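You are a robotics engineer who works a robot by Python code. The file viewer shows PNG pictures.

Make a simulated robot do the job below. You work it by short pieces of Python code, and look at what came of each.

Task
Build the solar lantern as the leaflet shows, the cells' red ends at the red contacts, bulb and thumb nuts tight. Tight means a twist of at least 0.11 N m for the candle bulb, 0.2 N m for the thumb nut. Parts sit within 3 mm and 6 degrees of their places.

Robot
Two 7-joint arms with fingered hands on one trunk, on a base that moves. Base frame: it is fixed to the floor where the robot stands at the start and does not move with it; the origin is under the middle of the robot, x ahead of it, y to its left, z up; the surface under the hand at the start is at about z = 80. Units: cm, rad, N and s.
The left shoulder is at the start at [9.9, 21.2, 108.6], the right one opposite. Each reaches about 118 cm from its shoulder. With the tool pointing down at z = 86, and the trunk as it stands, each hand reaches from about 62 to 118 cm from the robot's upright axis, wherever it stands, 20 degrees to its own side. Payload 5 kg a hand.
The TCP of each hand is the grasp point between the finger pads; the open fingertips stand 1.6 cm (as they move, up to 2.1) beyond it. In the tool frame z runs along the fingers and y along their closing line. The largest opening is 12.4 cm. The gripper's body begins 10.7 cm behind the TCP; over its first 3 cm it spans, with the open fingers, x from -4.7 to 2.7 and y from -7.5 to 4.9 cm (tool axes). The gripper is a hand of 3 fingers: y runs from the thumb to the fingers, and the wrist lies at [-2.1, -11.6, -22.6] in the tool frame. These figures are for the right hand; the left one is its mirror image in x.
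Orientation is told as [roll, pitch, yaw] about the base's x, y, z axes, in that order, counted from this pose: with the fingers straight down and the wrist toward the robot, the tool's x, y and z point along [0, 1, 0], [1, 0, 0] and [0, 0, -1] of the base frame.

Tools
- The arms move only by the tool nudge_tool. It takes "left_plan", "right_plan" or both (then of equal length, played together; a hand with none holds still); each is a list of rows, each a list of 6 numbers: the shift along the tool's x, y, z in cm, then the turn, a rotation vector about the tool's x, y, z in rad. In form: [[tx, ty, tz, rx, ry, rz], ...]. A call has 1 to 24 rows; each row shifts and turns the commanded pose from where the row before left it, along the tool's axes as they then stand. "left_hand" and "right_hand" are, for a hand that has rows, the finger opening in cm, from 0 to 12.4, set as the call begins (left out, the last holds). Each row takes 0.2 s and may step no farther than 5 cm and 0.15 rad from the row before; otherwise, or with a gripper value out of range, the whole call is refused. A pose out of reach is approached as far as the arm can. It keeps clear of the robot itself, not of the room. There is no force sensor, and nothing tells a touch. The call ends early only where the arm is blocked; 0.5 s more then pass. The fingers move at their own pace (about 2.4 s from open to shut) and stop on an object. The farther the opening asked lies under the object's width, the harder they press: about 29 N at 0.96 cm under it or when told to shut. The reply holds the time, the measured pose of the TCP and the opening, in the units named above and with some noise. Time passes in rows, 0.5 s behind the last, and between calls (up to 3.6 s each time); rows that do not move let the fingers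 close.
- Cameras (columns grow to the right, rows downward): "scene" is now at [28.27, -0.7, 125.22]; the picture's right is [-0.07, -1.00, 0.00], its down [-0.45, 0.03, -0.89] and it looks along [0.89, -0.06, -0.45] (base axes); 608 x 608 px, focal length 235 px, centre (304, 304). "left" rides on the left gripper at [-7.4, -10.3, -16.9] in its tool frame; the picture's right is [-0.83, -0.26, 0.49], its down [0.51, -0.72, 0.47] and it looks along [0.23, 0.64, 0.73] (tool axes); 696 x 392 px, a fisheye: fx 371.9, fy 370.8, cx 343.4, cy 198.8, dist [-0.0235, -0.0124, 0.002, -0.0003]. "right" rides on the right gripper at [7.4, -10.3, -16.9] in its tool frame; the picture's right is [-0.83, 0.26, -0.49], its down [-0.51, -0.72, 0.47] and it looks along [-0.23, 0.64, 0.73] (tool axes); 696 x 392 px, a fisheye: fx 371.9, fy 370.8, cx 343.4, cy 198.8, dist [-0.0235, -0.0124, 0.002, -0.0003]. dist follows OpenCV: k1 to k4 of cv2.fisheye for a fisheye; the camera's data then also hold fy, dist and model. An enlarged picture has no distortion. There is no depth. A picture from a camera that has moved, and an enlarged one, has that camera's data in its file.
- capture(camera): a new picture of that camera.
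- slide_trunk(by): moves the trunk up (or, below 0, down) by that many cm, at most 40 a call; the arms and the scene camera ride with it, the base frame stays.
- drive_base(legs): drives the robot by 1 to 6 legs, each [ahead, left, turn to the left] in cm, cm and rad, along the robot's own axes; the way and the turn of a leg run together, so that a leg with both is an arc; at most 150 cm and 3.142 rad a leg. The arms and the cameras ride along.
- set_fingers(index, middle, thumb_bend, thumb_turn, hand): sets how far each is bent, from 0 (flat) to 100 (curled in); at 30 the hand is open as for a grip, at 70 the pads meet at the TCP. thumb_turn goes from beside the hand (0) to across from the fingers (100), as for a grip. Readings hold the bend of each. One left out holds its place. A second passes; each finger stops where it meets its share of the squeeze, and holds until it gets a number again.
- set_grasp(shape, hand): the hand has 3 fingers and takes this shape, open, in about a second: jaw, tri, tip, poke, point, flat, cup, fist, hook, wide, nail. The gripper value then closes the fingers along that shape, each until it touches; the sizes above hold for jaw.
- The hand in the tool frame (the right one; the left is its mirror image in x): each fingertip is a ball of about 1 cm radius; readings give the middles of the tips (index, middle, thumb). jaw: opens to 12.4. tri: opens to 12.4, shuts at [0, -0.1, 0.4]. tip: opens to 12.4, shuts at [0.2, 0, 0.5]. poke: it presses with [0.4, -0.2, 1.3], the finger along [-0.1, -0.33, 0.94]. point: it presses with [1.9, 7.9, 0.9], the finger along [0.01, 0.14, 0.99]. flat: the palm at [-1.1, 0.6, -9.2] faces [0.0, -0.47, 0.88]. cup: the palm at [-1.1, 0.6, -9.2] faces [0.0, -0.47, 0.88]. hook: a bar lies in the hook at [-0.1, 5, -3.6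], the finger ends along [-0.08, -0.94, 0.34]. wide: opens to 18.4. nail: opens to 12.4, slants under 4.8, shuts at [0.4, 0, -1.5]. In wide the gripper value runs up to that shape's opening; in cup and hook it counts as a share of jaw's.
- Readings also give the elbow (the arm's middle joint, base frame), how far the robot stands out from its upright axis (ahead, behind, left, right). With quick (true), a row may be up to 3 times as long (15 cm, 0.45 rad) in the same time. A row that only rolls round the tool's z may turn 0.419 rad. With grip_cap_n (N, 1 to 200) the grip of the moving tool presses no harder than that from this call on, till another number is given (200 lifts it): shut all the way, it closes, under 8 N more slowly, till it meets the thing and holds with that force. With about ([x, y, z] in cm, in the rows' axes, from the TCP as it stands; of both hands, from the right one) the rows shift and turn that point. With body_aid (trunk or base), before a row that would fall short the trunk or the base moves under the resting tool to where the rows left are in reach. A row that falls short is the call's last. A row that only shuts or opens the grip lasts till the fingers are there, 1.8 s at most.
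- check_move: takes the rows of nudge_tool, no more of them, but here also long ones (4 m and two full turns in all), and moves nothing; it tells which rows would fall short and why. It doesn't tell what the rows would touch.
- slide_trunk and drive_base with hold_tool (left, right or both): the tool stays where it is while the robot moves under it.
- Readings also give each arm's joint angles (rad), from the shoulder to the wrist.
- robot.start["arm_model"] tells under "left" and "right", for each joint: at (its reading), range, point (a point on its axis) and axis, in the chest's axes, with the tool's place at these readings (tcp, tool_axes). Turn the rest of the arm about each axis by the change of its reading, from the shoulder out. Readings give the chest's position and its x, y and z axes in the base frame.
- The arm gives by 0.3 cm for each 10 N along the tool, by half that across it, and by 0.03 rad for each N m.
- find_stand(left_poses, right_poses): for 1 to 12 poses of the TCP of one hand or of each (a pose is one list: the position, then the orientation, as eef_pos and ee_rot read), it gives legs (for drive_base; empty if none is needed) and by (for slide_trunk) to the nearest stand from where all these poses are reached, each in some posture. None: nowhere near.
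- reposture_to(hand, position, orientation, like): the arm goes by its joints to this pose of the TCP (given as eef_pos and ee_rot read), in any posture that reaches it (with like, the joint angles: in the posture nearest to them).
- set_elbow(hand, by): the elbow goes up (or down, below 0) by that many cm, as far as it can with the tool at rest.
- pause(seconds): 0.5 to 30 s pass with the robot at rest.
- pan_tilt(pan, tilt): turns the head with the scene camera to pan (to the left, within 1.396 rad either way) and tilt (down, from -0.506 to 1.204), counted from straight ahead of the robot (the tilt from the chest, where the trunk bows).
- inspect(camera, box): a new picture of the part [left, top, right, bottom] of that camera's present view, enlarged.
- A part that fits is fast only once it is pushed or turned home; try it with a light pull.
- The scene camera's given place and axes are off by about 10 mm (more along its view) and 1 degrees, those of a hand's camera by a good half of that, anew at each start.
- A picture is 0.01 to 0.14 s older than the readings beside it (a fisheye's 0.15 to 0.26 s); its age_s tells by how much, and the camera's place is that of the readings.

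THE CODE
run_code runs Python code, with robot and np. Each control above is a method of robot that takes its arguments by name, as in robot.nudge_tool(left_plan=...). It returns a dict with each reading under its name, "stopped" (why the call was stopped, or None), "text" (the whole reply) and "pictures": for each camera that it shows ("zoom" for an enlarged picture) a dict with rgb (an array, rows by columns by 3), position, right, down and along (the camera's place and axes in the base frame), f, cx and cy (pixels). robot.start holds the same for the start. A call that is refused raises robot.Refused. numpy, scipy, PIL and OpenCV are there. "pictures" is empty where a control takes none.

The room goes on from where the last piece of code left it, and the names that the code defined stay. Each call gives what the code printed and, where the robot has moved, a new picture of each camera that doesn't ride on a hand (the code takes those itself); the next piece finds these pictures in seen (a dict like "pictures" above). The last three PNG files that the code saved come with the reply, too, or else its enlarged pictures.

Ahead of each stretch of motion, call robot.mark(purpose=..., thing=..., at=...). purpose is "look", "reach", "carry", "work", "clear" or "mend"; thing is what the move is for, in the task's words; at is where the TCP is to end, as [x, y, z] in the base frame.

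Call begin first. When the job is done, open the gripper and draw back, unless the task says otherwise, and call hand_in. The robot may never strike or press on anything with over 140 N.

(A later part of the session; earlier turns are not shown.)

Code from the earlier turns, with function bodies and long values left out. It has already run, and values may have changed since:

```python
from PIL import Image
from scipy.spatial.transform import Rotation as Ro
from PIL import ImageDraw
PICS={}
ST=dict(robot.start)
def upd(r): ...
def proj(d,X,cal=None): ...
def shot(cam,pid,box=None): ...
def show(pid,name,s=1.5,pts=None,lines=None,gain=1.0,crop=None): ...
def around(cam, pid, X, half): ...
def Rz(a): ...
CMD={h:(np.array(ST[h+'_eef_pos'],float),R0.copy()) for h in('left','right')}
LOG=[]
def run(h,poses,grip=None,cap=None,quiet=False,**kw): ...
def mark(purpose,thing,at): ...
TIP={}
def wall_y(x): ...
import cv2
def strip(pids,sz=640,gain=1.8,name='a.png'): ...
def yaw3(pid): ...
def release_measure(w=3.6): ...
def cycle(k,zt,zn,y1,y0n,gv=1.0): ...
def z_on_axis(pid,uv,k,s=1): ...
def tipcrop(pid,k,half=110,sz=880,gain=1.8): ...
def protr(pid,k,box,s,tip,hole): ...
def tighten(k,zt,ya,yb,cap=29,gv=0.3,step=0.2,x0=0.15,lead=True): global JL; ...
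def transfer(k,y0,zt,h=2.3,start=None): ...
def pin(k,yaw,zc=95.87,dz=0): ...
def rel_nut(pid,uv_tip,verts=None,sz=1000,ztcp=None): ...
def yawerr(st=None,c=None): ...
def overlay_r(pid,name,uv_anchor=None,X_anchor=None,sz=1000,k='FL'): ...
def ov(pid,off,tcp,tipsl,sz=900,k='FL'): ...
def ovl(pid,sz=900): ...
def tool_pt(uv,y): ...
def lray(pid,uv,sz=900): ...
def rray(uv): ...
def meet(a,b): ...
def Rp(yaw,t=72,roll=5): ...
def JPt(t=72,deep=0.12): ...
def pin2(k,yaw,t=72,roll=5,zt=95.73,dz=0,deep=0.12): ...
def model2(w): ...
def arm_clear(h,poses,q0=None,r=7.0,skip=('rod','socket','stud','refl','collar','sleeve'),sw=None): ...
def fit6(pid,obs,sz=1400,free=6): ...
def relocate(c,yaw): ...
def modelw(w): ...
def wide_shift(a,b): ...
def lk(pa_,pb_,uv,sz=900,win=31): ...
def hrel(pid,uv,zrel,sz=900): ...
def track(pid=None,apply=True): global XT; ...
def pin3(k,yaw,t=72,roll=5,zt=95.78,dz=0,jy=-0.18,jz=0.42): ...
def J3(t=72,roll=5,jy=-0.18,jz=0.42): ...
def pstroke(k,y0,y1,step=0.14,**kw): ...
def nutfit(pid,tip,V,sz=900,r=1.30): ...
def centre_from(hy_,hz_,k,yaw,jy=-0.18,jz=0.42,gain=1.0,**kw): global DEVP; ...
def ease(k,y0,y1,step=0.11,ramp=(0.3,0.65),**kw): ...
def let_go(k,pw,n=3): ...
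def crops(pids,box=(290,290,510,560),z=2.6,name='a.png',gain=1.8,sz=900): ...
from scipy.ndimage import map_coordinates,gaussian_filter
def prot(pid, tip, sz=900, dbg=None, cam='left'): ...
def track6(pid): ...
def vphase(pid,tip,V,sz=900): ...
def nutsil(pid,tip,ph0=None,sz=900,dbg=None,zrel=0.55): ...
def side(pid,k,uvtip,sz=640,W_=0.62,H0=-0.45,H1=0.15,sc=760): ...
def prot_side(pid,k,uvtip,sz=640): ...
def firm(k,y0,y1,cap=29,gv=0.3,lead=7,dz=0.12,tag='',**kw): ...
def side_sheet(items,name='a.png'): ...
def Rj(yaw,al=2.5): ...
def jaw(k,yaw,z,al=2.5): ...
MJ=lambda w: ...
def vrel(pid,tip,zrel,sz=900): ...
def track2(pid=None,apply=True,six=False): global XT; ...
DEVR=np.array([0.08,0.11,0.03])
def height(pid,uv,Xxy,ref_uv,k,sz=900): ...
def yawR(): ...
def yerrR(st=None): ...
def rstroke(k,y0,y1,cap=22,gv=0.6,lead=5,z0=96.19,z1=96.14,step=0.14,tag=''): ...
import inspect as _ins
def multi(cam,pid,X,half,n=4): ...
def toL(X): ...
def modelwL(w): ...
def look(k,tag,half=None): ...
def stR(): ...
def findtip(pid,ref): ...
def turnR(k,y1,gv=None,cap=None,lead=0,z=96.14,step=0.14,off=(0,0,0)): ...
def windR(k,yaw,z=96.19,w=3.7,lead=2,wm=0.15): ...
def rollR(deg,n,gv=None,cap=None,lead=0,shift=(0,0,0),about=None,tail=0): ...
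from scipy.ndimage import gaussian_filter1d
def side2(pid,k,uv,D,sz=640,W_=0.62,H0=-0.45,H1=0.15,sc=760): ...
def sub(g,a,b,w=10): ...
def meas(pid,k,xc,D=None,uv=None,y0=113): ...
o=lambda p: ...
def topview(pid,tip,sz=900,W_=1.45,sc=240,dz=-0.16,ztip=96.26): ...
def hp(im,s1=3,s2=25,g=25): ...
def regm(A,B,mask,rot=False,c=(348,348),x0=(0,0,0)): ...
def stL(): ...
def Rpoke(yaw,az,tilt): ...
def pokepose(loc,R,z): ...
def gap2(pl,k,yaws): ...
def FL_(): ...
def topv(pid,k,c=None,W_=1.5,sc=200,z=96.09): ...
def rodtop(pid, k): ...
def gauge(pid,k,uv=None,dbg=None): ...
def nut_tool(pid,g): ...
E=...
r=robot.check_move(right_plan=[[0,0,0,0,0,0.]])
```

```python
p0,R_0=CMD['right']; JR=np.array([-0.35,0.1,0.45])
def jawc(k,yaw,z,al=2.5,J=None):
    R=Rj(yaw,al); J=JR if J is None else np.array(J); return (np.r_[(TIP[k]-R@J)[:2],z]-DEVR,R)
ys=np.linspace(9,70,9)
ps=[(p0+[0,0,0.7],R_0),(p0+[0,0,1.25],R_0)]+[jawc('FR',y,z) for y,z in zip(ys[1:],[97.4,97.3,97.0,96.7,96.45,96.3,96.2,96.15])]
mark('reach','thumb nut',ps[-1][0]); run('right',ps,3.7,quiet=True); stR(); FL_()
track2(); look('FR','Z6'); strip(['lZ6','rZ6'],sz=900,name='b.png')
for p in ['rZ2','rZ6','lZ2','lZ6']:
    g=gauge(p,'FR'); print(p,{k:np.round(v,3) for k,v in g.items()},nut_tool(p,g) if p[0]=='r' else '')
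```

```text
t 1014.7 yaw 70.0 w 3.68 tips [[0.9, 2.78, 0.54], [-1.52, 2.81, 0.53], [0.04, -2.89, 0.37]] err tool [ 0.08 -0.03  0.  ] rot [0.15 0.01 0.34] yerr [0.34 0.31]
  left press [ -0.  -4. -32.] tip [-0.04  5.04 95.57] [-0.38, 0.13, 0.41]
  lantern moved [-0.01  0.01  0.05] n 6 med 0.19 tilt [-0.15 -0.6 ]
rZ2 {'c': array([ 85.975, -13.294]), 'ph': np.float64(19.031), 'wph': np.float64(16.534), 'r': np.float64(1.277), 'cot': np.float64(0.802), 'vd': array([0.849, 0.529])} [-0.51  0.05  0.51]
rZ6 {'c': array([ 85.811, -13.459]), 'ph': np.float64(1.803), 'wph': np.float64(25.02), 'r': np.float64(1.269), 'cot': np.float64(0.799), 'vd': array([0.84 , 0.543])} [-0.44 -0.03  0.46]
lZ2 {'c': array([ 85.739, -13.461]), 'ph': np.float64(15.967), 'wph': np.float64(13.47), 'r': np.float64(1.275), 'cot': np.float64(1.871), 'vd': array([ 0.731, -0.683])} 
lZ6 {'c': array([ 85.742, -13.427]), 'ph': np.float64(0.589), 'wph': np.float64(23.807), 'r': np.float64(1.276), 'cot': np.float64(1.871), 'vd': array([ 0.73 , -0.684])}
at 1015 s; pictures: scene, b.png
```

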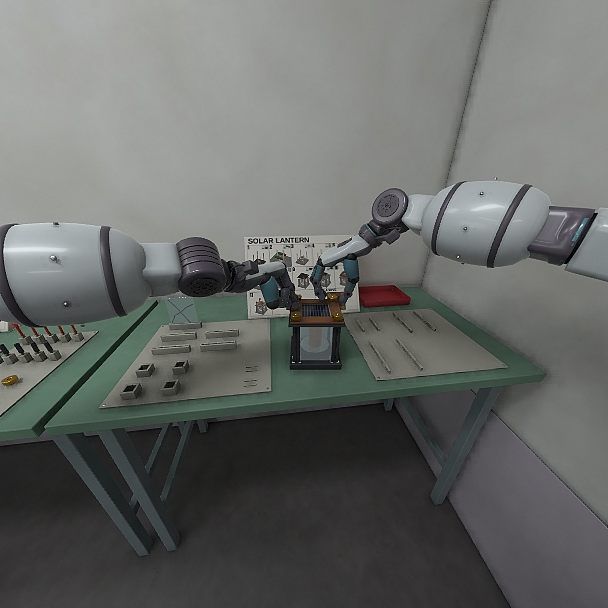

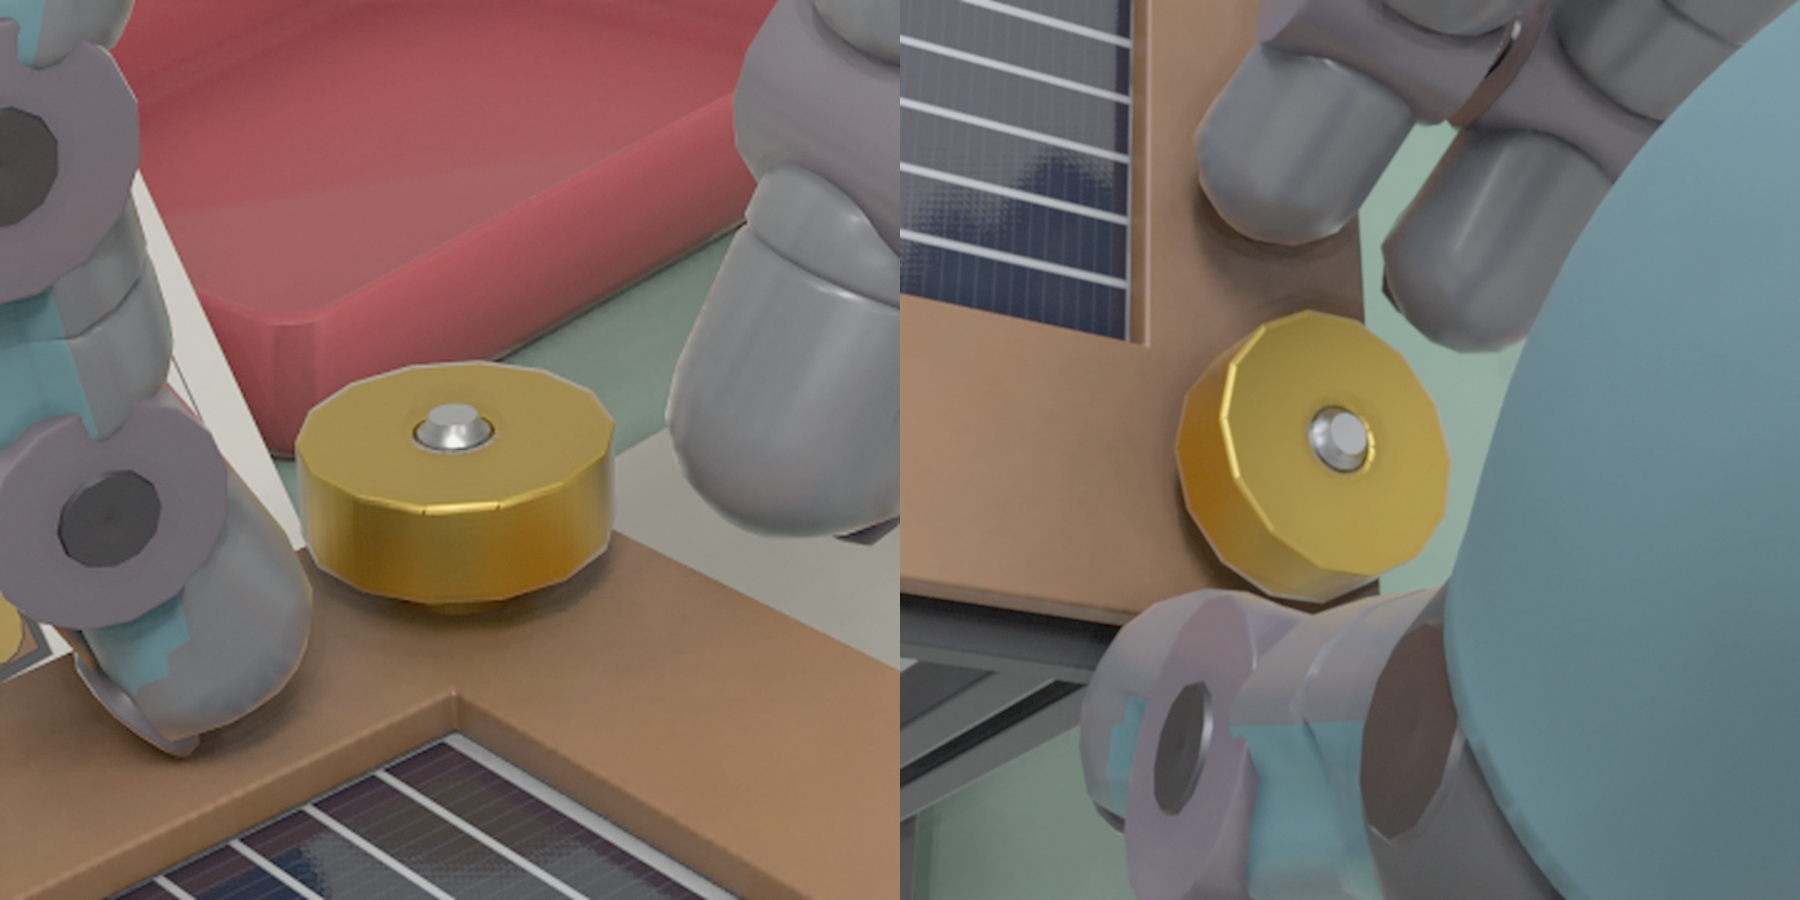

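```python
def dh(pa,pb,k,dbg=False):
    ga,gb=gauge(pa,k),gauge(pb,k); sc=200
    A=gaussian_filter(topv(pa,k,ga['c'],z=96.06),(1,1,0)); B=gaussian_filter(topv(pb,k,gb['c'],z=96.06),(1,1,0)); n=A.shape[0]; yy,xx=np.mgrid[:n,:n]; c=np.array([300.,300.])
    vi=-np.array([ga['vd'][1],ga['vd'][0]]); ct=c+vi*0.165*ga['cot']*sc
    rr=np.hypot(xx-c[0],yy-c[1]); rt=np.hypot(xx-ct[0],yy-ct[1]); along=((xx-c[0])*vi[0]+(yy-c[1])*vi[1])
    dmin=np.min([np.hypot(xx-c[0]-vi[0]*t,yy-c[1]-vi[1]*t)-r_ for t,r_ in zip(np.linspace(0,0.165*ga['cot']*sc,6),np.linspace(60,40,6))],0)
    ring=regm(A,B,(rr>58)&(rr<84)&(dmin>2))[0]; top=regm(A,B,(rt<52)&((rr<54)|(rr>84)|(rt<38)))[0]
    d=(top-ring)@vi/sc; d-=0.165*(gb['cot']-ga['cot']); d2=top@vi/sc-0.165*(gb['cot']-ga['cot'])
    dph=(ga['ph']-gb['ph'])%(360/14)
    print('  %s->%s cw phase %.1f (mod 25.7); by height: ring %.0f deg, outline %.0f deg'%(pa,pb,dph,d/ga['cot']*3600,d2/ga['cot']*3600), ring.round(2),top.round(2))
    if dbg: Image.fromarray(np.hstack([A,B]).clip(0,255).astype(np.uint8)).save('c.png')
dh('lZ2','lZ6','FR',True); dh('rZ2','rZ6','FR'); dh('rY8','rZ2','FR'); dh('rY2','rY6','FR'); dh('rY2','rZ6','FR')
```

```text
lZ2->lZ6 cw phase 15.4 (mod 25.7); by height: ring -0 deg, outline -3 deg [0.42 0.76] [0.45 0.79]
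  rZ2->rZ6 cw phase 17.2 (mod 25.7); by height: ring -4 deg, outline -4 deg [-0.36  0.25] [-0.1   0.42]
  rY8->rZ2 cw phase 25.7 (mod 25.7); by height: ring -1 deg, outline -7 deg [0.19 0.21] [ 0.11 -0.78]
  rY2->rY6 cw phase 1.7 (mod 25.7); by height: ring 16 deg, outline 5 deg [0.05 0.53] [-0.18  0.84]
  rY2->rZ6 cw phase 23.0 (mod 25.7); by height: ring -11 deg, outline -11 deg [-0.72  0.38] [-2.42  1.81]
at 1015 s; pictures: c.png
```

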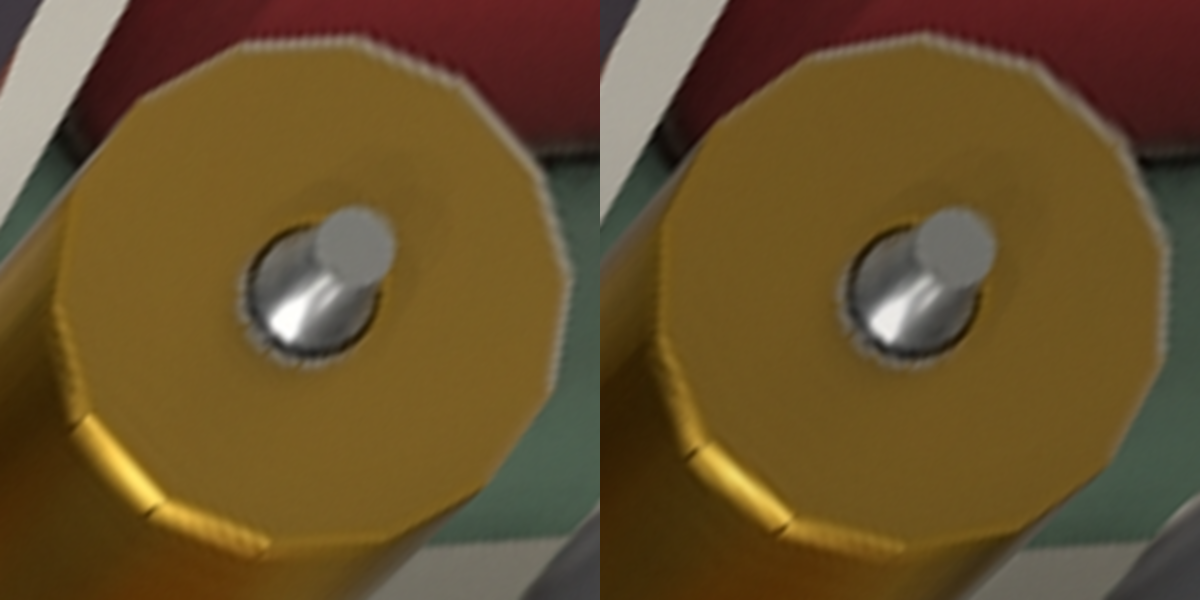

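```python
REFL={}
def setref(k,pid):
    g=gauge(pid,k); REFL[k]=(pid,g)
def rim(pid,k,sc=14):
    ref,g=REFL[k]; A=PICS[ref]; Bp=PICS[pid]
    an=np.radians(np.degrees(np.arctan2(-g['vd'][1],-g['vd'][0]))+np.arange(-50,50,1/sc)); zs=np.arange(96.25,95.0,-1/300)
    P=np.concatenate([np.broadcast_to(g['c']+1.27*np.c_[np.cos(an),np.sin(an)],(len(zs),len(an),2)),np.broadcast_to(zs[:,None,None],(len(zs),len(an),1))],-1)
    q=proj(A,P); u0=proj(A,np.r_[g['c'],94.68]+np.r_[-g['vd']*1.75,0]); u,v=np.round(u0).astype(int)
    a=cv2.cvtColor(A['rgb'],cv2.COLOR_RGB2GRAY).astype(np.float32); b=cv2.cvtColor(Bp['rgb'],cv2.COLOR_RGB2GRAY).astype(np.float32)
    T=a[v-15:min(v+90,690),u-90:u+90]; m=cv2.matchTemplate(b,T,cv2.TM_CCOEFF_NORMED); j=np.unravel_index(m.argmax(),m.shape)
    s=np.array([j[1]-(u-90),j[0]-(v-15)],float)
    for i,ax in enumerate((1,0)):
        jj=list(j); jj[ax]-=1; l=m[tuple(jj)]; jj[ax]+=2; r_=m[tuple(jj)] if jj[ax]<m.shape[ax] else l; s[i]+=0.5*(l-r_)/(l-2*m[j]+r_)
    q=q+s-0.5; im=np.stack([map_coordinates(Bp['rgb'][...,i].astype(float),[q[...,1],q[...,0]],order=3,mode='nearest') for i in range(3)],-1)
    return im,s,m.max()
def rims(pids,k,name='c.png'):
    out=[]
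    for p in pids:
        im,s,mm=rim(p,k); a=Image.fromarray((255*(im.clip(0,255)/255)**(1/1.8)).astype(np.uint8)[:130]); dr=ImageDraw.Draw(a)
        for t in range(0,1400,70): dr.line([t,118 if t%140 else 108,t,130],fill=(0,0,255))
        L=gaussian_filter(im[...,:2].mean(2)[35:75],(2,3)).max(0); n=gaussian_filter1d(L,25)-L; pk=[i for i in range(300,1100) if n[i]==n[i-100:i+100].max()]
        dr.text((4,2),p,fill=(255,0,0)); out.append(np.array(a)); print('  ',p,'shift',s.round(1),round(float(mm),2),'notches',[(round(i/14-50,1),round(n[i],1)) for i in pk])
    Image.fromarray(np.vstack(out)).save(name)
setref('FR','lZ6'); rims(['lZ2','lZ3','lZ4','lZ6'],'FR')
JR=np.array([-0.35,0.1,0.45])
g=jawc('FR',70,96.02,al=5); p0,R_0=CMD['right']; cpos=p0+R_0@np.array([-0.44,-0.03,0.45])+np.array([0.0,0,0]); 
g=(np.r_[(cpos-g[1]@JR)[:2],96.02-DEVR[2]],g[1]); print(g[0]-p0)
mark('work','thumb nut',g[0]); run('right',[g]*3,0.5,cap=13,quiet=True); stR()
look('FR','Z7'); rims(['lZ2','lZ3','lZ6','lZ7'],'FR'); strip(['lZ7','rZ7'],sz=900,name='b.png')
```

```text
lZ2 shift [-0.7 -5.9] 0.99 notches [(-17.9, np.float64(24.1)), (9.1, np.float64(16.1)), (22.9, np.float64(5.7))]
   lZ3 shift [-0.5  0.9] 0.98 notches [(-10.7, np.float64(26.5)), (-1.2, np.float64(1.5)), (15.8, np.float64(19.7)), (25.7, np.float64(3.5))]
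   lZ4 shift [7.4 1.9] 0.99 notches [(-19.1, np.float64(2.9)), (-10.6, np.float64(26.9)), (15.1, np.float64(10.7)), (26.6, np.float64(3.8))]
   lZ6 shift [ 0. -0.] 1.0 notches [(-25.7, np.float64(4.5)), (-10.1, np.float64(16.2)), (2.6, np.float64(1.3)), (16.3, np.float64(18.5))]
[ 0.034 -0.171 -0.13 ]
  t 1015.8 yaw 70.0 w 1.34 tips [[0.89, 1.2, 0.45], [-1.62, 1.48, 0.43], [0.15, -0.84, 0.08]] err tool [-0.02 -0.01 -1.14] rot [ 0.07 -0.66 -0.21] yerr [-0.21 -0.16]
   lZ2 shift [-0.7 -5.9] 0.99 notches [(-17.9, np.float64(24.1)), (9.1, np.float64(16.1)), (22.9, np.float64(5.7))]
   lZ3 shift [-0.5  0.9] 0.98 notches [(-10.7, np.float64(26.5)), (-1.2, np.float64(1.5)), (15.8, np.float64(19.7)), (25.7, np.float64(3.5))]
   lZ6 shift [ 0. -0.] 1.0 notches [(-25.7, np.float64(4.5)), (-10.1, np.float64(16.2)), (2.6, np.float64(1.3)), (16.3, np.float64(18.5))]
   lZ7 shift [4.7 2. ] 0.96 notches [(-23.5, np.float64(0.6)), (-13.6, np.float64(0.9)), (6.6, np.float64(45.2)), (16.1, np.float64(11.8))]
at 1016 s; pictures: scene, c.png, b.png
```

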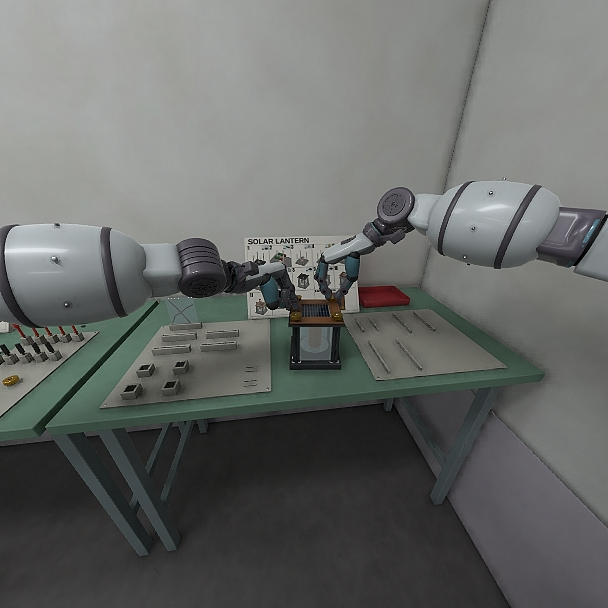

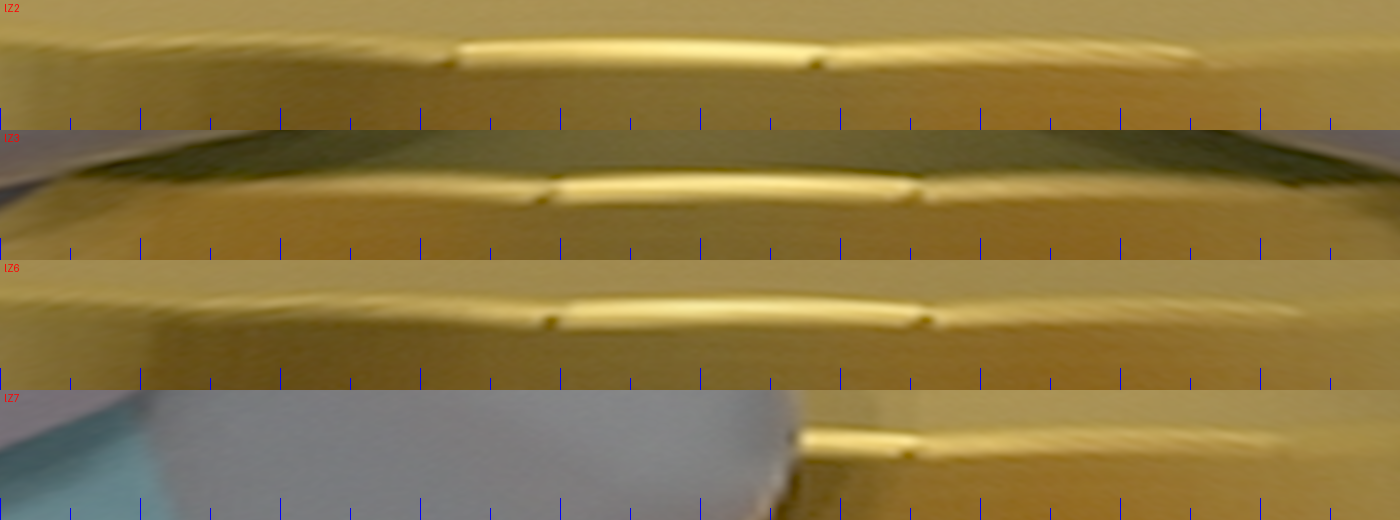

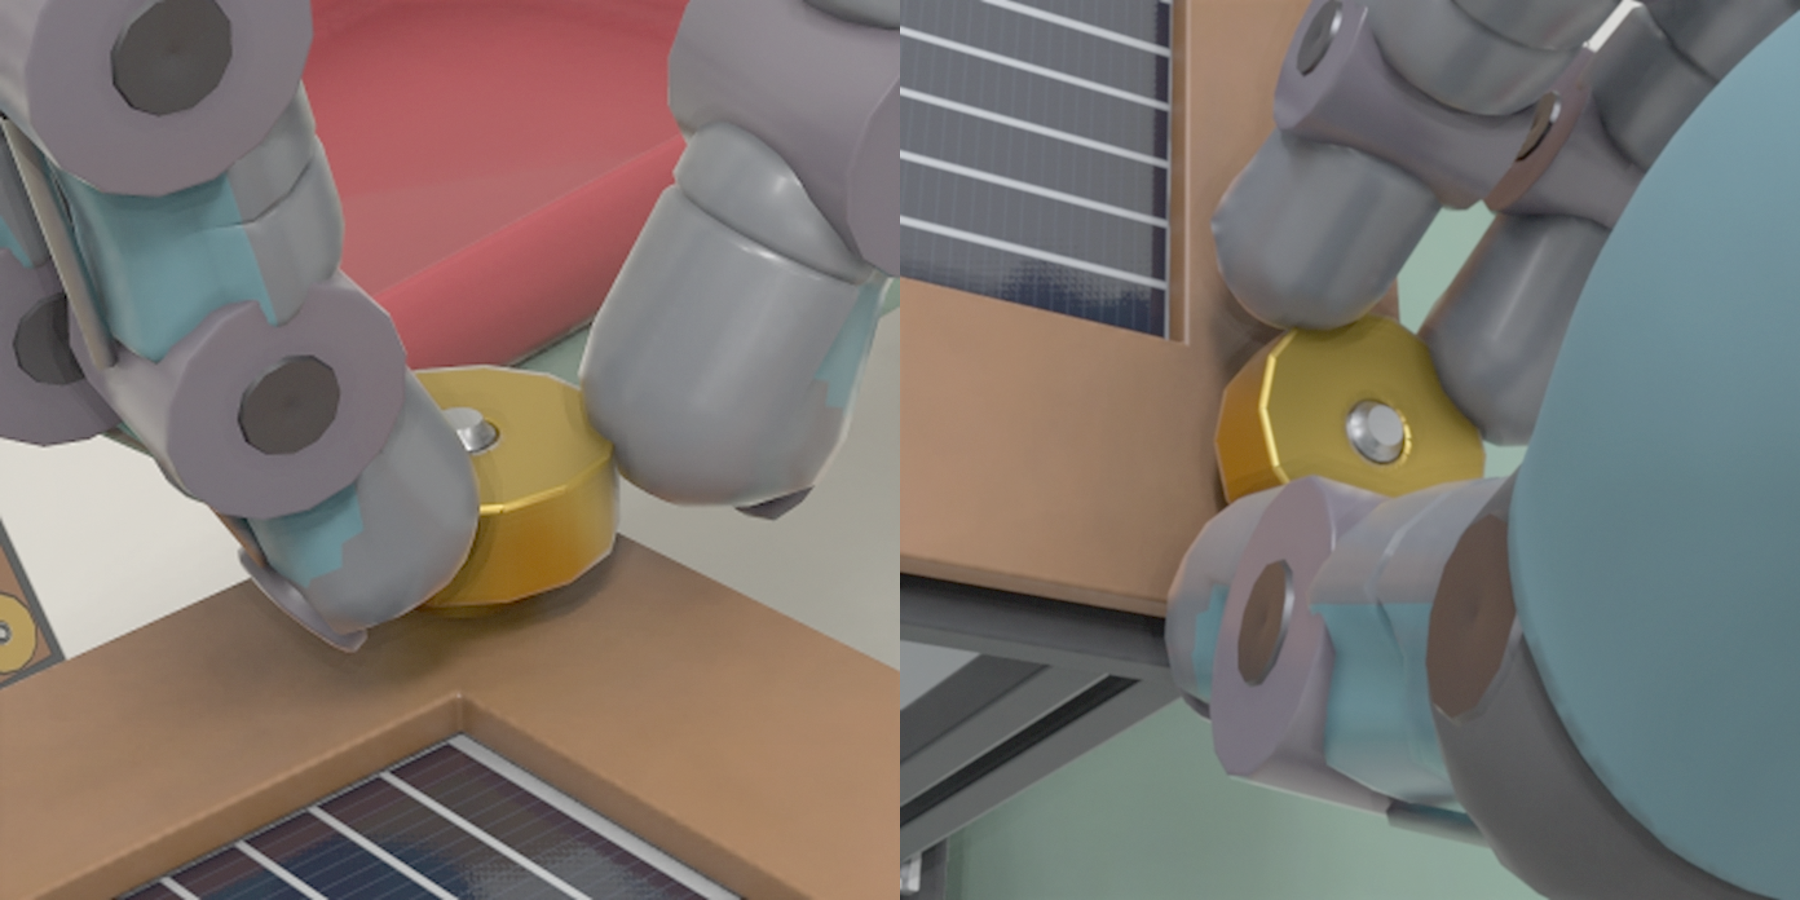

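```python
p0,R_0=CMD['right']; sh=R_0@np.array([-0.55,0.25,0]); sh[2]=0
ps=[(p0+0.5*sh,R_0),(p0+sh,R_0),(p0+sh-[0,0,0.35],R_0),(p0+sh-[0,0,0.7],R_0)]
mark('work','thumb nut',ps[-1][0]+[0,0,1.6]); run('right',ps,0.0,cap=13,quiet=True); stR(); FL_(); print(ST['right_eef_pos'],CMD['right'][0])
look('FR','Z8'); rims(['lZ6','lZ8'],'FR'); strip(['lZ8','rZ8'],sz=900,name='b.png')
```

```text
t 1016.9 yaw 70.0 w 0.6 tips [[0.87, 0.93, 0.43], [-1.62, 0.8, 0.34], [-0.18, -0.73, 0.16]] err tool [-0.   -0.08 -1.78] rot [-0.08 -0.59  0.02] yerr [ 0.02 -0.05]
  left press [ 20.  11. -37.] tip [-0.28  4.78 95.66] [-0.38, 0.18, 0.36]
[85.91, -13.75, 97.12] [ 85.969 -13.502  95.29 ]
   lZ6 shift [ 0. -0.] 1.0 notches [(-25.7, np.float64(4.5)), (-10.1, np.float64(16.2)), (2.6, np.float64(1.3)), (16.3, np.float64(18.5))]
   lZ8 shift [4.2 6.7] 0.98 notches [(-26.3, np.float64(1.0)), (-12.7, np.float64(7.7)), (1.4, np.float64(15.2)), (14.2, np.float64(30.2))]
at 1017 s; pictures: scene, c.png, b.png
```

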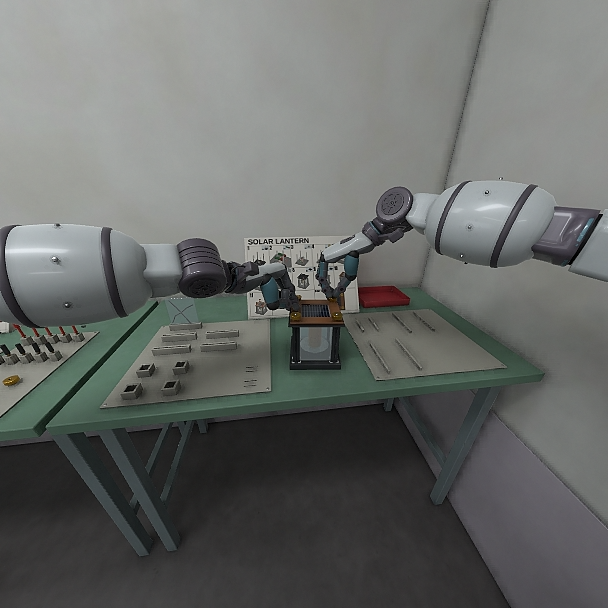

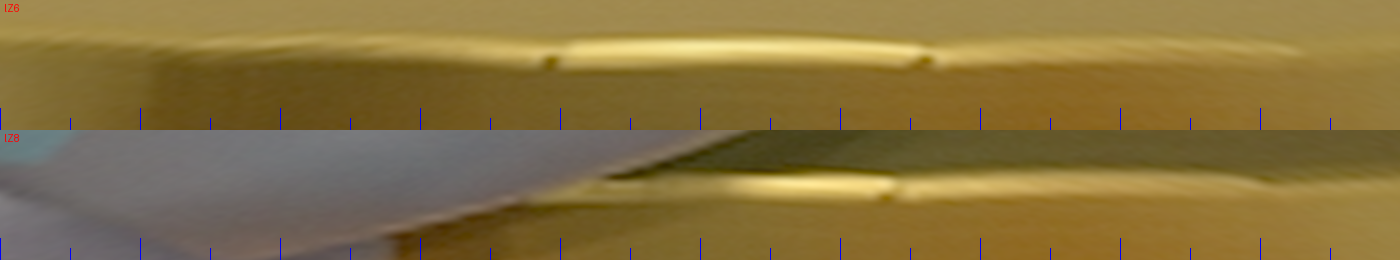

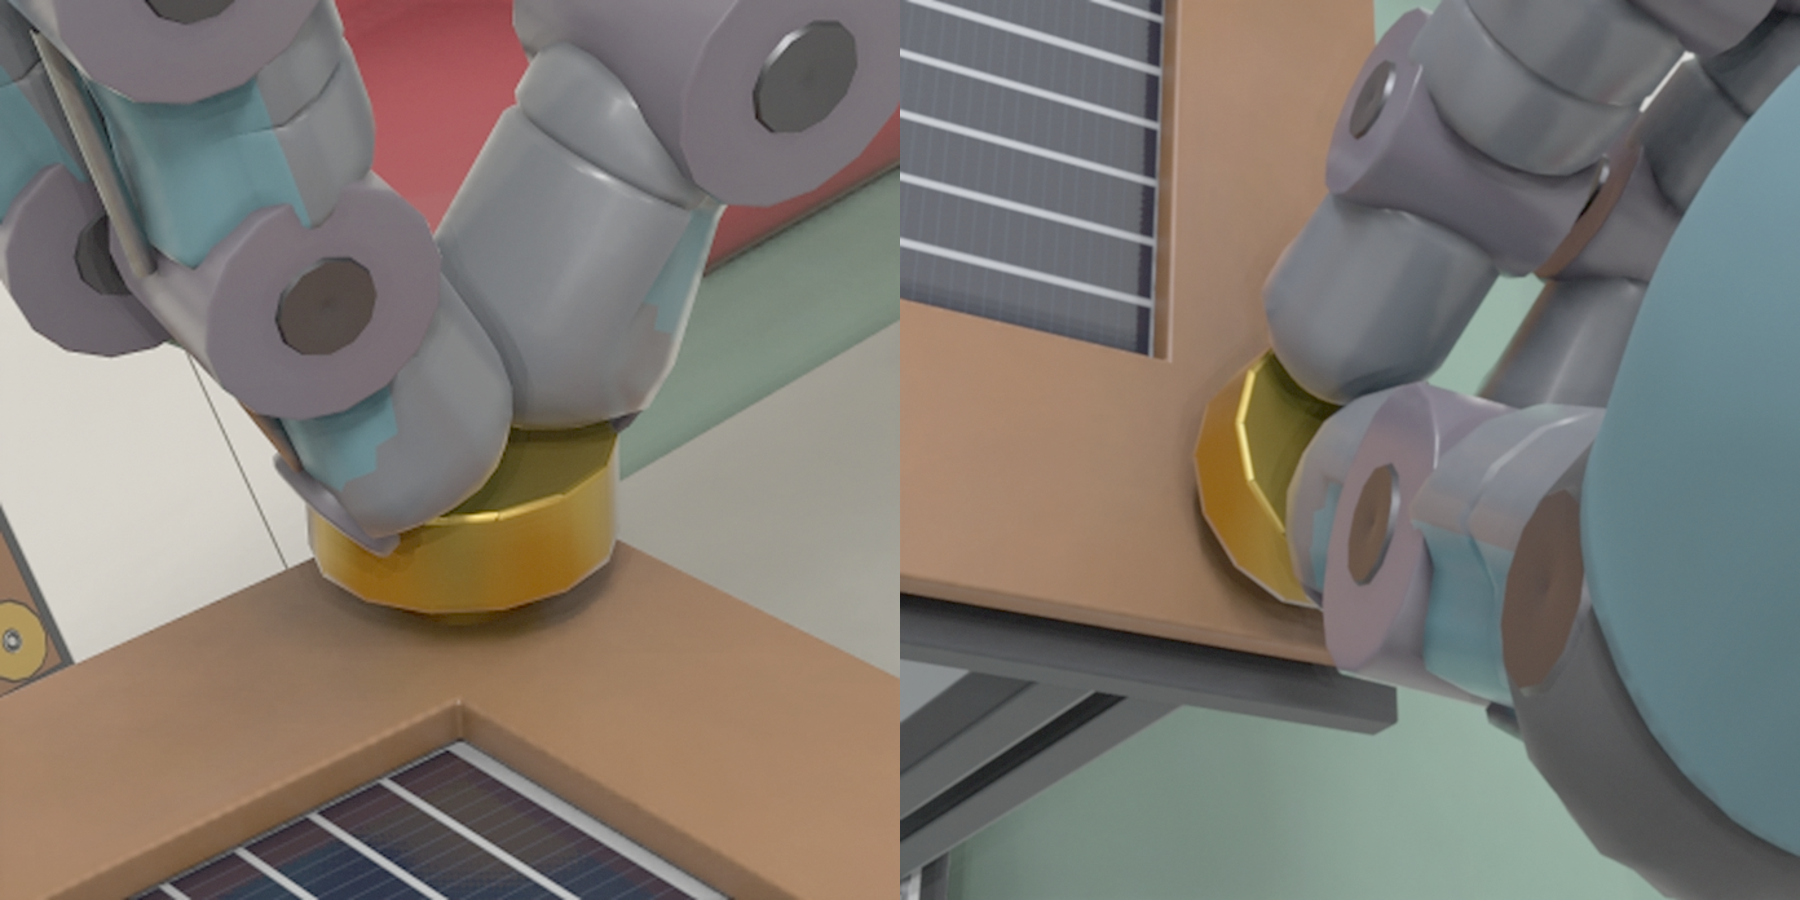

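```python
def spin(degs,J,dz=0,gv=None,cap=None,pre=[],quick=False,tail=0):
    J=np.array(J,float); p,Rm=CMD['right']; ps=[]; c=p+Rm@J
    for d_ in pre: c=c+np.array(d_,float); ps.append((c-Rm@J,Rm))
    for a in degs: Rm=Rz(np.radians(-a))@Rm; c=c+np.array([0,0,dz/len(degs)]); ps.append((c-Rm@J,Rm))
    ps+=[ps[-1]]*tail
    p,R=CMD['right']; rows=[]
    for p2,R2 in ps:
        v=np.r_[R.T@((p2+R2@J)-(p+R@J)),Ro.from_matrix(R.T@R2).as_rotvec()]; v[np.abs(v)<1e-7]=0; rows.append([float(x) for x in v]); p,R=p2,R2
    a=dict(right_plan=rows,about=[float(x) for x in J])
    if gv is not None: a['right_hand']=float(gv)
    if cap is not None: a['grip_cap_n']=float(cap)
    if quick: a['quick']=True
    mark('work','thumb nut',np.r_[p[:2],max(p[2],96.1)]); t0=ST['time_s']; r=upd(robot.nudge_tool(**a)); CMD['right']=(p.copy(),R.copy()); LOG.append(('right',CMD['right'],dict(ST)))
    print('  took',round(ST['time_s']-t0,2),'rows',len(rows),'stopped',r['stopped'],'z',ST['right_eef_pos'][2],'cmd',p[2].round(2)); stR(); return r
r=spin([7,7],(0.25,0.15,1.3),pre=[(0,0,-0.45)]); print(r['text'][:600])
look('FR','Z9'); rims(['lZ6','lZ8','lZ9'],'FR'); strip(['lZ9','rZ9'],sz=900,name='b.png')
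```

```text
took 1.0 rows 3 stopped None z 97.17 cmd 94.84
  t 1017.9 yaw 56.0 w 0.69 tips [[0.87, 0.93, 0.43], [-1.62, 0.8, 0.34], [-0.1, -0.58, 0.14]] err tool [-0.03 -0.11 -2.32] rot [ 0.46 -0.77 -0.09] yerr [-0.09 -0.01]
time_s: 1017.9
left_eef_pos: [80.69, -2.67, 95.69]
left_ee_rot: [-0.472, -0.325, -0.345]
left_width: 0.0
left_shape: poke
left_bend: [71.0, 93.0, 100.0, 100.0]
left_fingertips: [[-0.38, 0.18, 0.36], [1.29, -0.42, -5.67], [-0.85, -0.49, -4.94]]
left_joint angles: [2.419, 0.775, -1.777, 1.897, 1.073, -0.506, 1.234]
left_elbow: [46.53, 52.26, 113.96]
right_eef_pos: [85.89, -13.79, 97.17]
right_ee_rot: [-0.009, -0.104, 0.978]
right_width: 0.69
right_shape: jaw
right_bend: [70.0, 71.0, 68.0, 100.0]
right_fingertips: [[0.87, 0.93, 0.43], [-1.62, 0.8, 0.34], [-0.1, -0.58, 0.14]]
right_joint angles: [
   lZ6 shift [ 0. -0.] 1.0 notches [(-25.7, np.float64(4.5)), (-10.1, np.float64(16.2)), (2.6, np.float64(1.3)), (16.3, np.float64(18.5))]
   lZ8 shift [4.2 6.7] 0.98 notches [(-26.3, np.float64(1.0)), (-12.7, np.float64(7.7)), (1.4, np.float64(15.2)), (14.2, np.float64(30.2))]
   lZ9 shift [ 9.2 -7.1] 0.99 notches [(-10.0, np.float64(12.5)), (4.4, np.float64(16.5))]
at 1018 s; pictures: scene, c.png, b.png
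```

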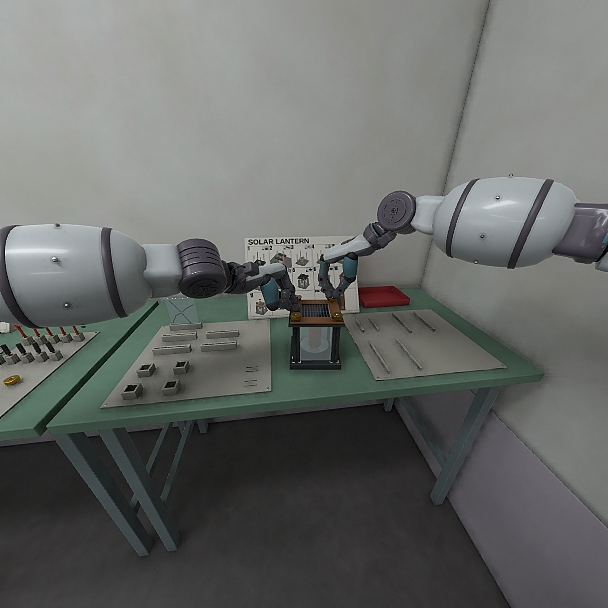

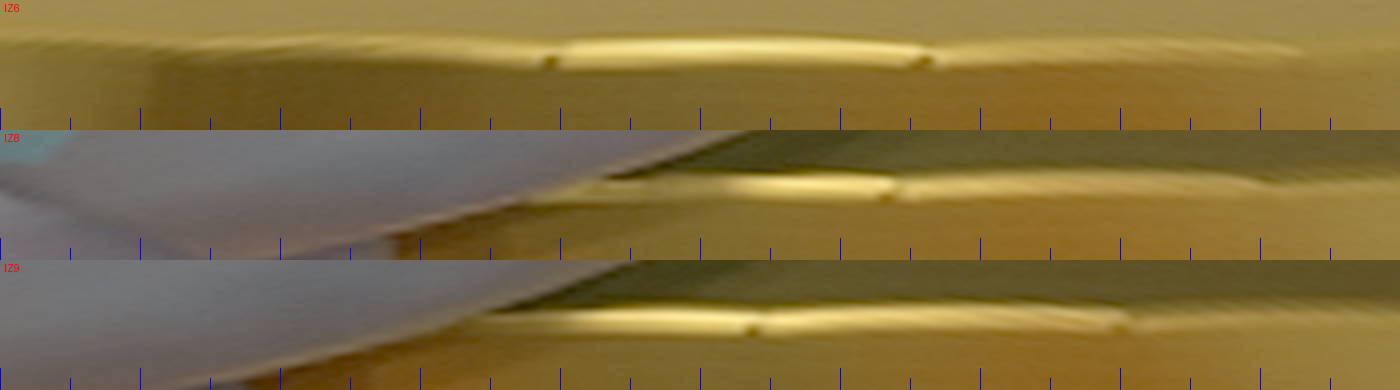

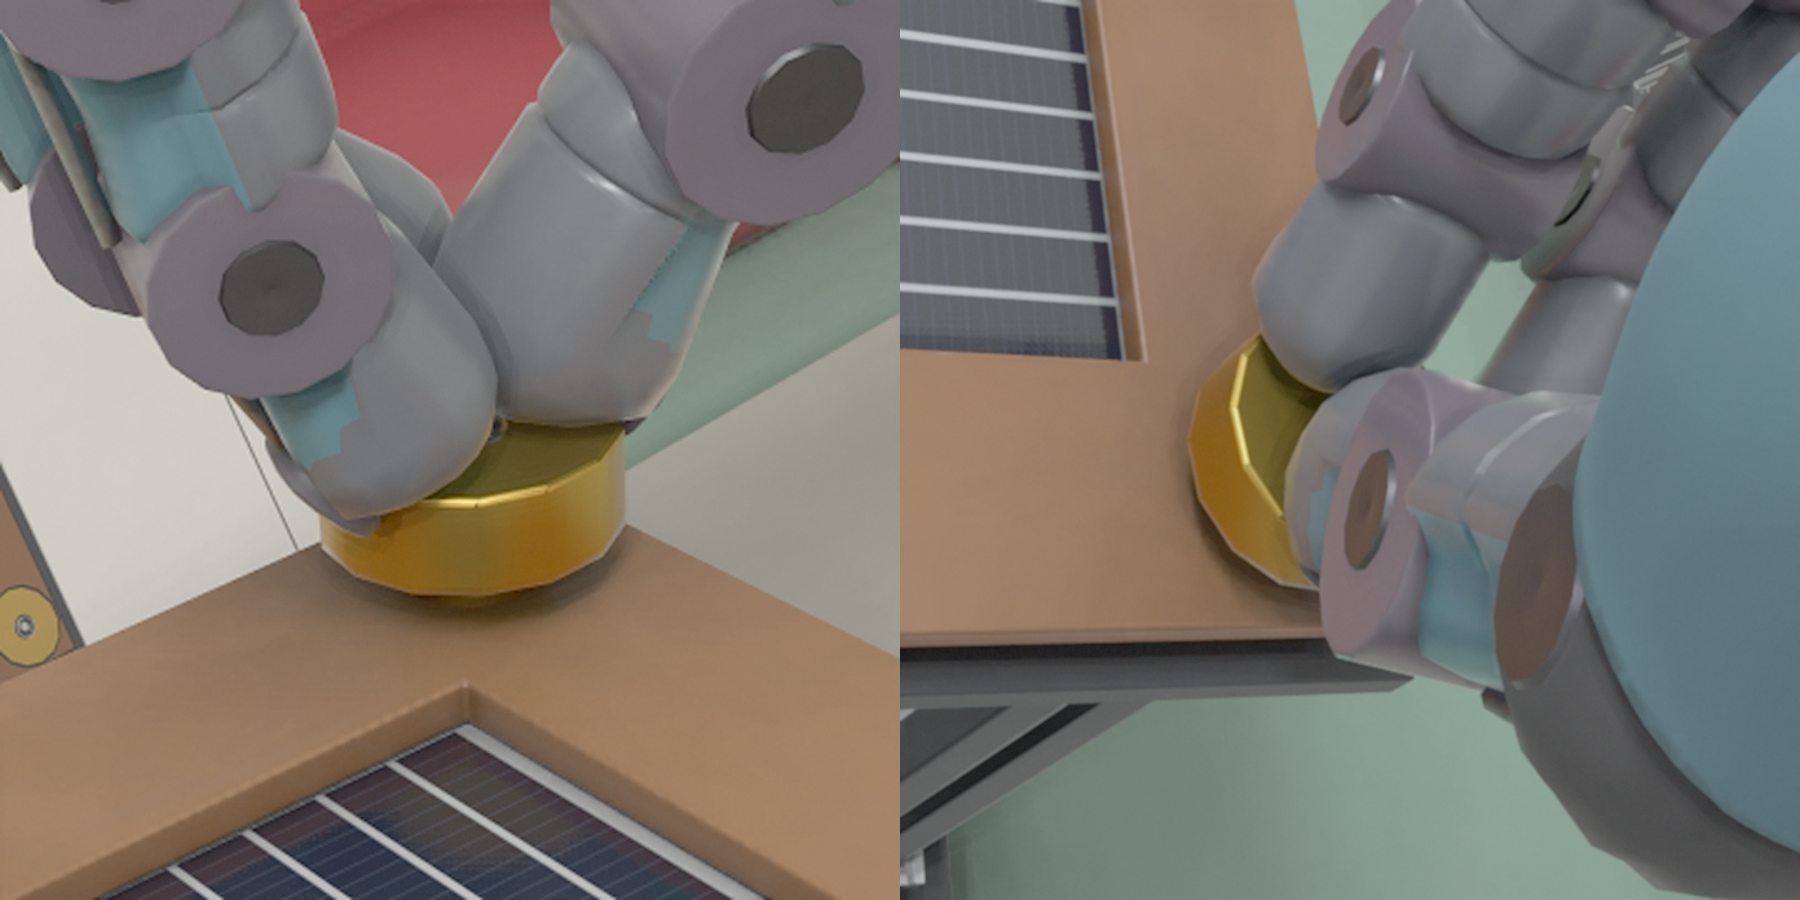

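```python
r=spin([8,8],(0.25,0.15,1.3))
look('FR','ZA'); rims(['lZ8','lZ9','lZA'],'FR'); strip(['lZA','rZA'],sz=900,name='b.png'); FL_()
```

```text
took 0.7 rows 2 stopped None z 97.1 cmd 94.84
  t 1018.6 yaw 40.0 w 0.68 tips [[0.87, 0.93, 0.43], [-1.62, 0.8, 0.34], [-0.1, -0.58, 0.14]] err tool [-0.27 -0.17 -2.26] rot [ 0.68 -0.54  0.09] yerr [0.09 0.19]
   lZ8 shift [4.2 6.7] 0.98 notches [(-26.3, np.float64(1.0)), (-12.7, np.float64(7.7)), (1.4, np.float64(15.2)), (14.2, np.float64(30.2))]
   lZ9 shift [ 9.2 -7.1] 0.99 notches [(-10.0, np.float64(12.5)), (4.4, np.float64(16.5))]
   lZA shift [ 3.7 -6.8] 0.98 notches [(-24.5, np.float64(4.4)), (-10.6, np.float64(33.9)), (4.2, np.float64(0.7)), (15.5, np.float64(24.7))]
  left press [ 30.   7. -33.] tip [-0.51  4.8  95.58] [-0.43, 0.1, 0.39]
at 1019 s; pictures: scene, c.png, b.png
```

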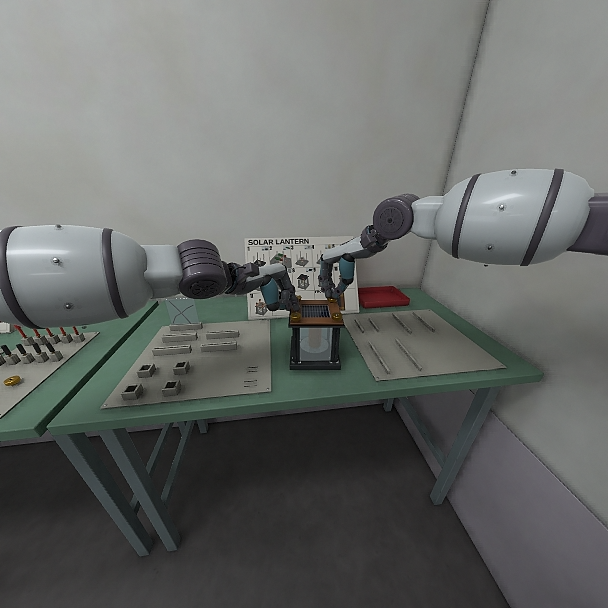

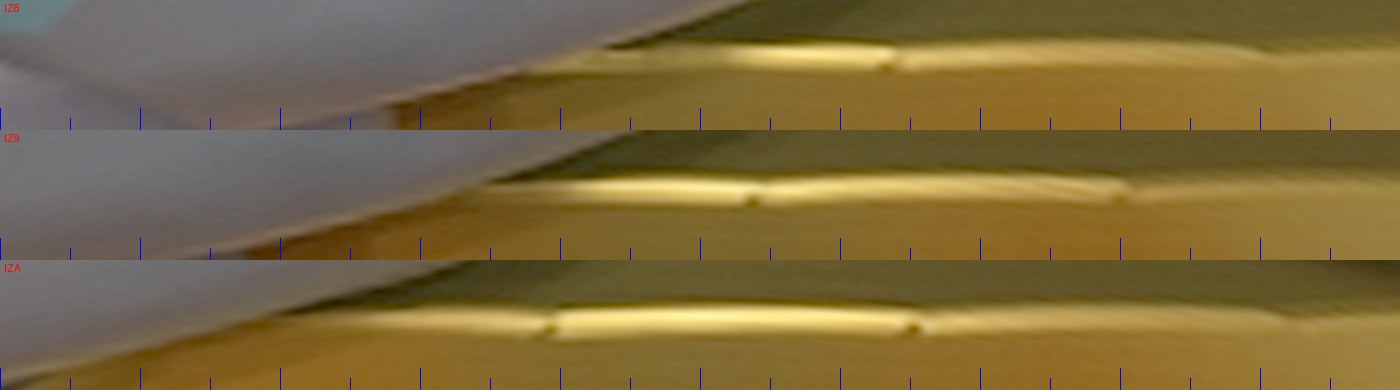

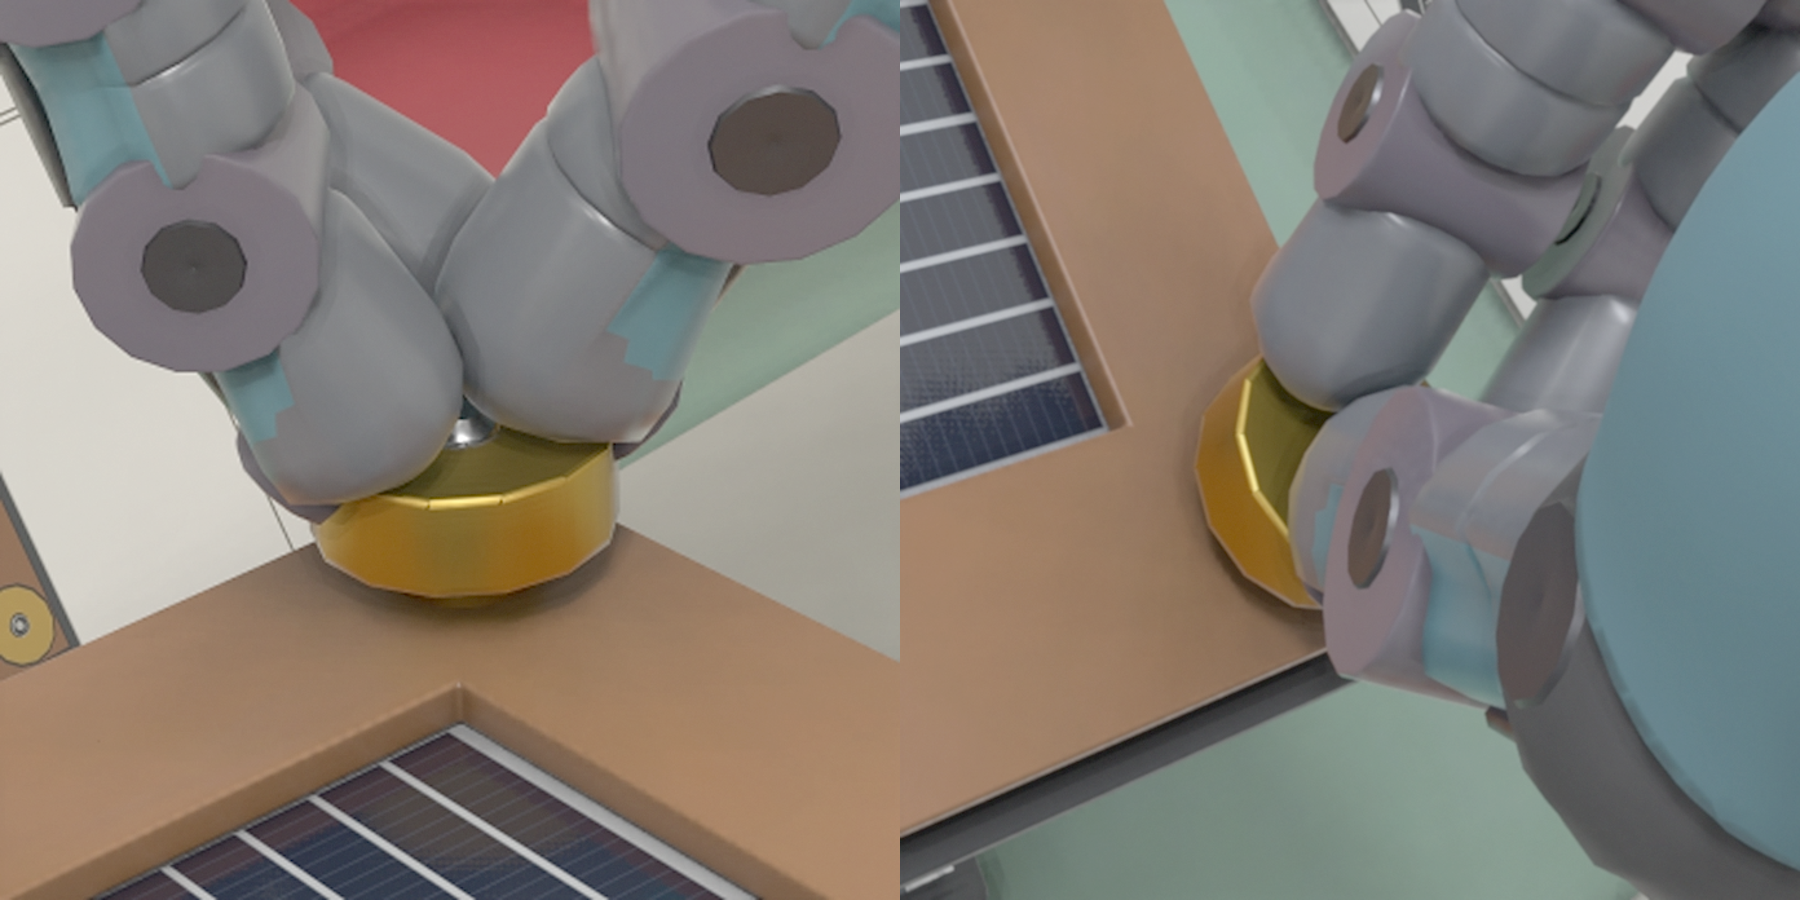

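```python
r=spin([8,8],(0.25,0.15,1.3))
look('FR','ZB'); rims(['lZ9','lZA','lZB'],'FR'); strip(['lZB','rZB'],sz=900,name='b.png'); FL_()
```

```text
took 0.8 rows 2 stopped None z 97.11 cmd 94.84
  t 1019.4 yaw 24.0 w 0.68 tips [[0.87, 0.93, 0.43], [-1.62, 0.8, 0.34], [-0.1, -0.58, 0.14]] err tool [-0.32 -0.03 -2.23] rot [ 0.51 -0.89  0.18] yerr [0.18 0.24]
   lZ9 shift [ 9.2 -7.1] 0.99 notches [(-10.0, np.float64(12.5)), (4.4, np.float64(16.5))]
   lZA shift [ 3.7 -6.8] 0.98 notches [(-24.5, np.float64(4.4)), (-10.6, np.float64(33.9)), (4.2, np.float64(0.7)), (15.5, np.float64(24.7))]
   lZB shift [ 1.5 -8.1] 0.98 notches [(-24.6, np.float64(18.0)), (-11.9, np.float64(3.6)), (1.0, np.float64(27.0)), (10.2, np.float64(4.0)), (27.4, np.float64(13.4))]
  left press [ 31.   8. -33.] tip [-0.37  4.8  95.59] [-0.36, 0.25, 0.4]
at 1019 s; pictures: scene, c.png, b.png
```

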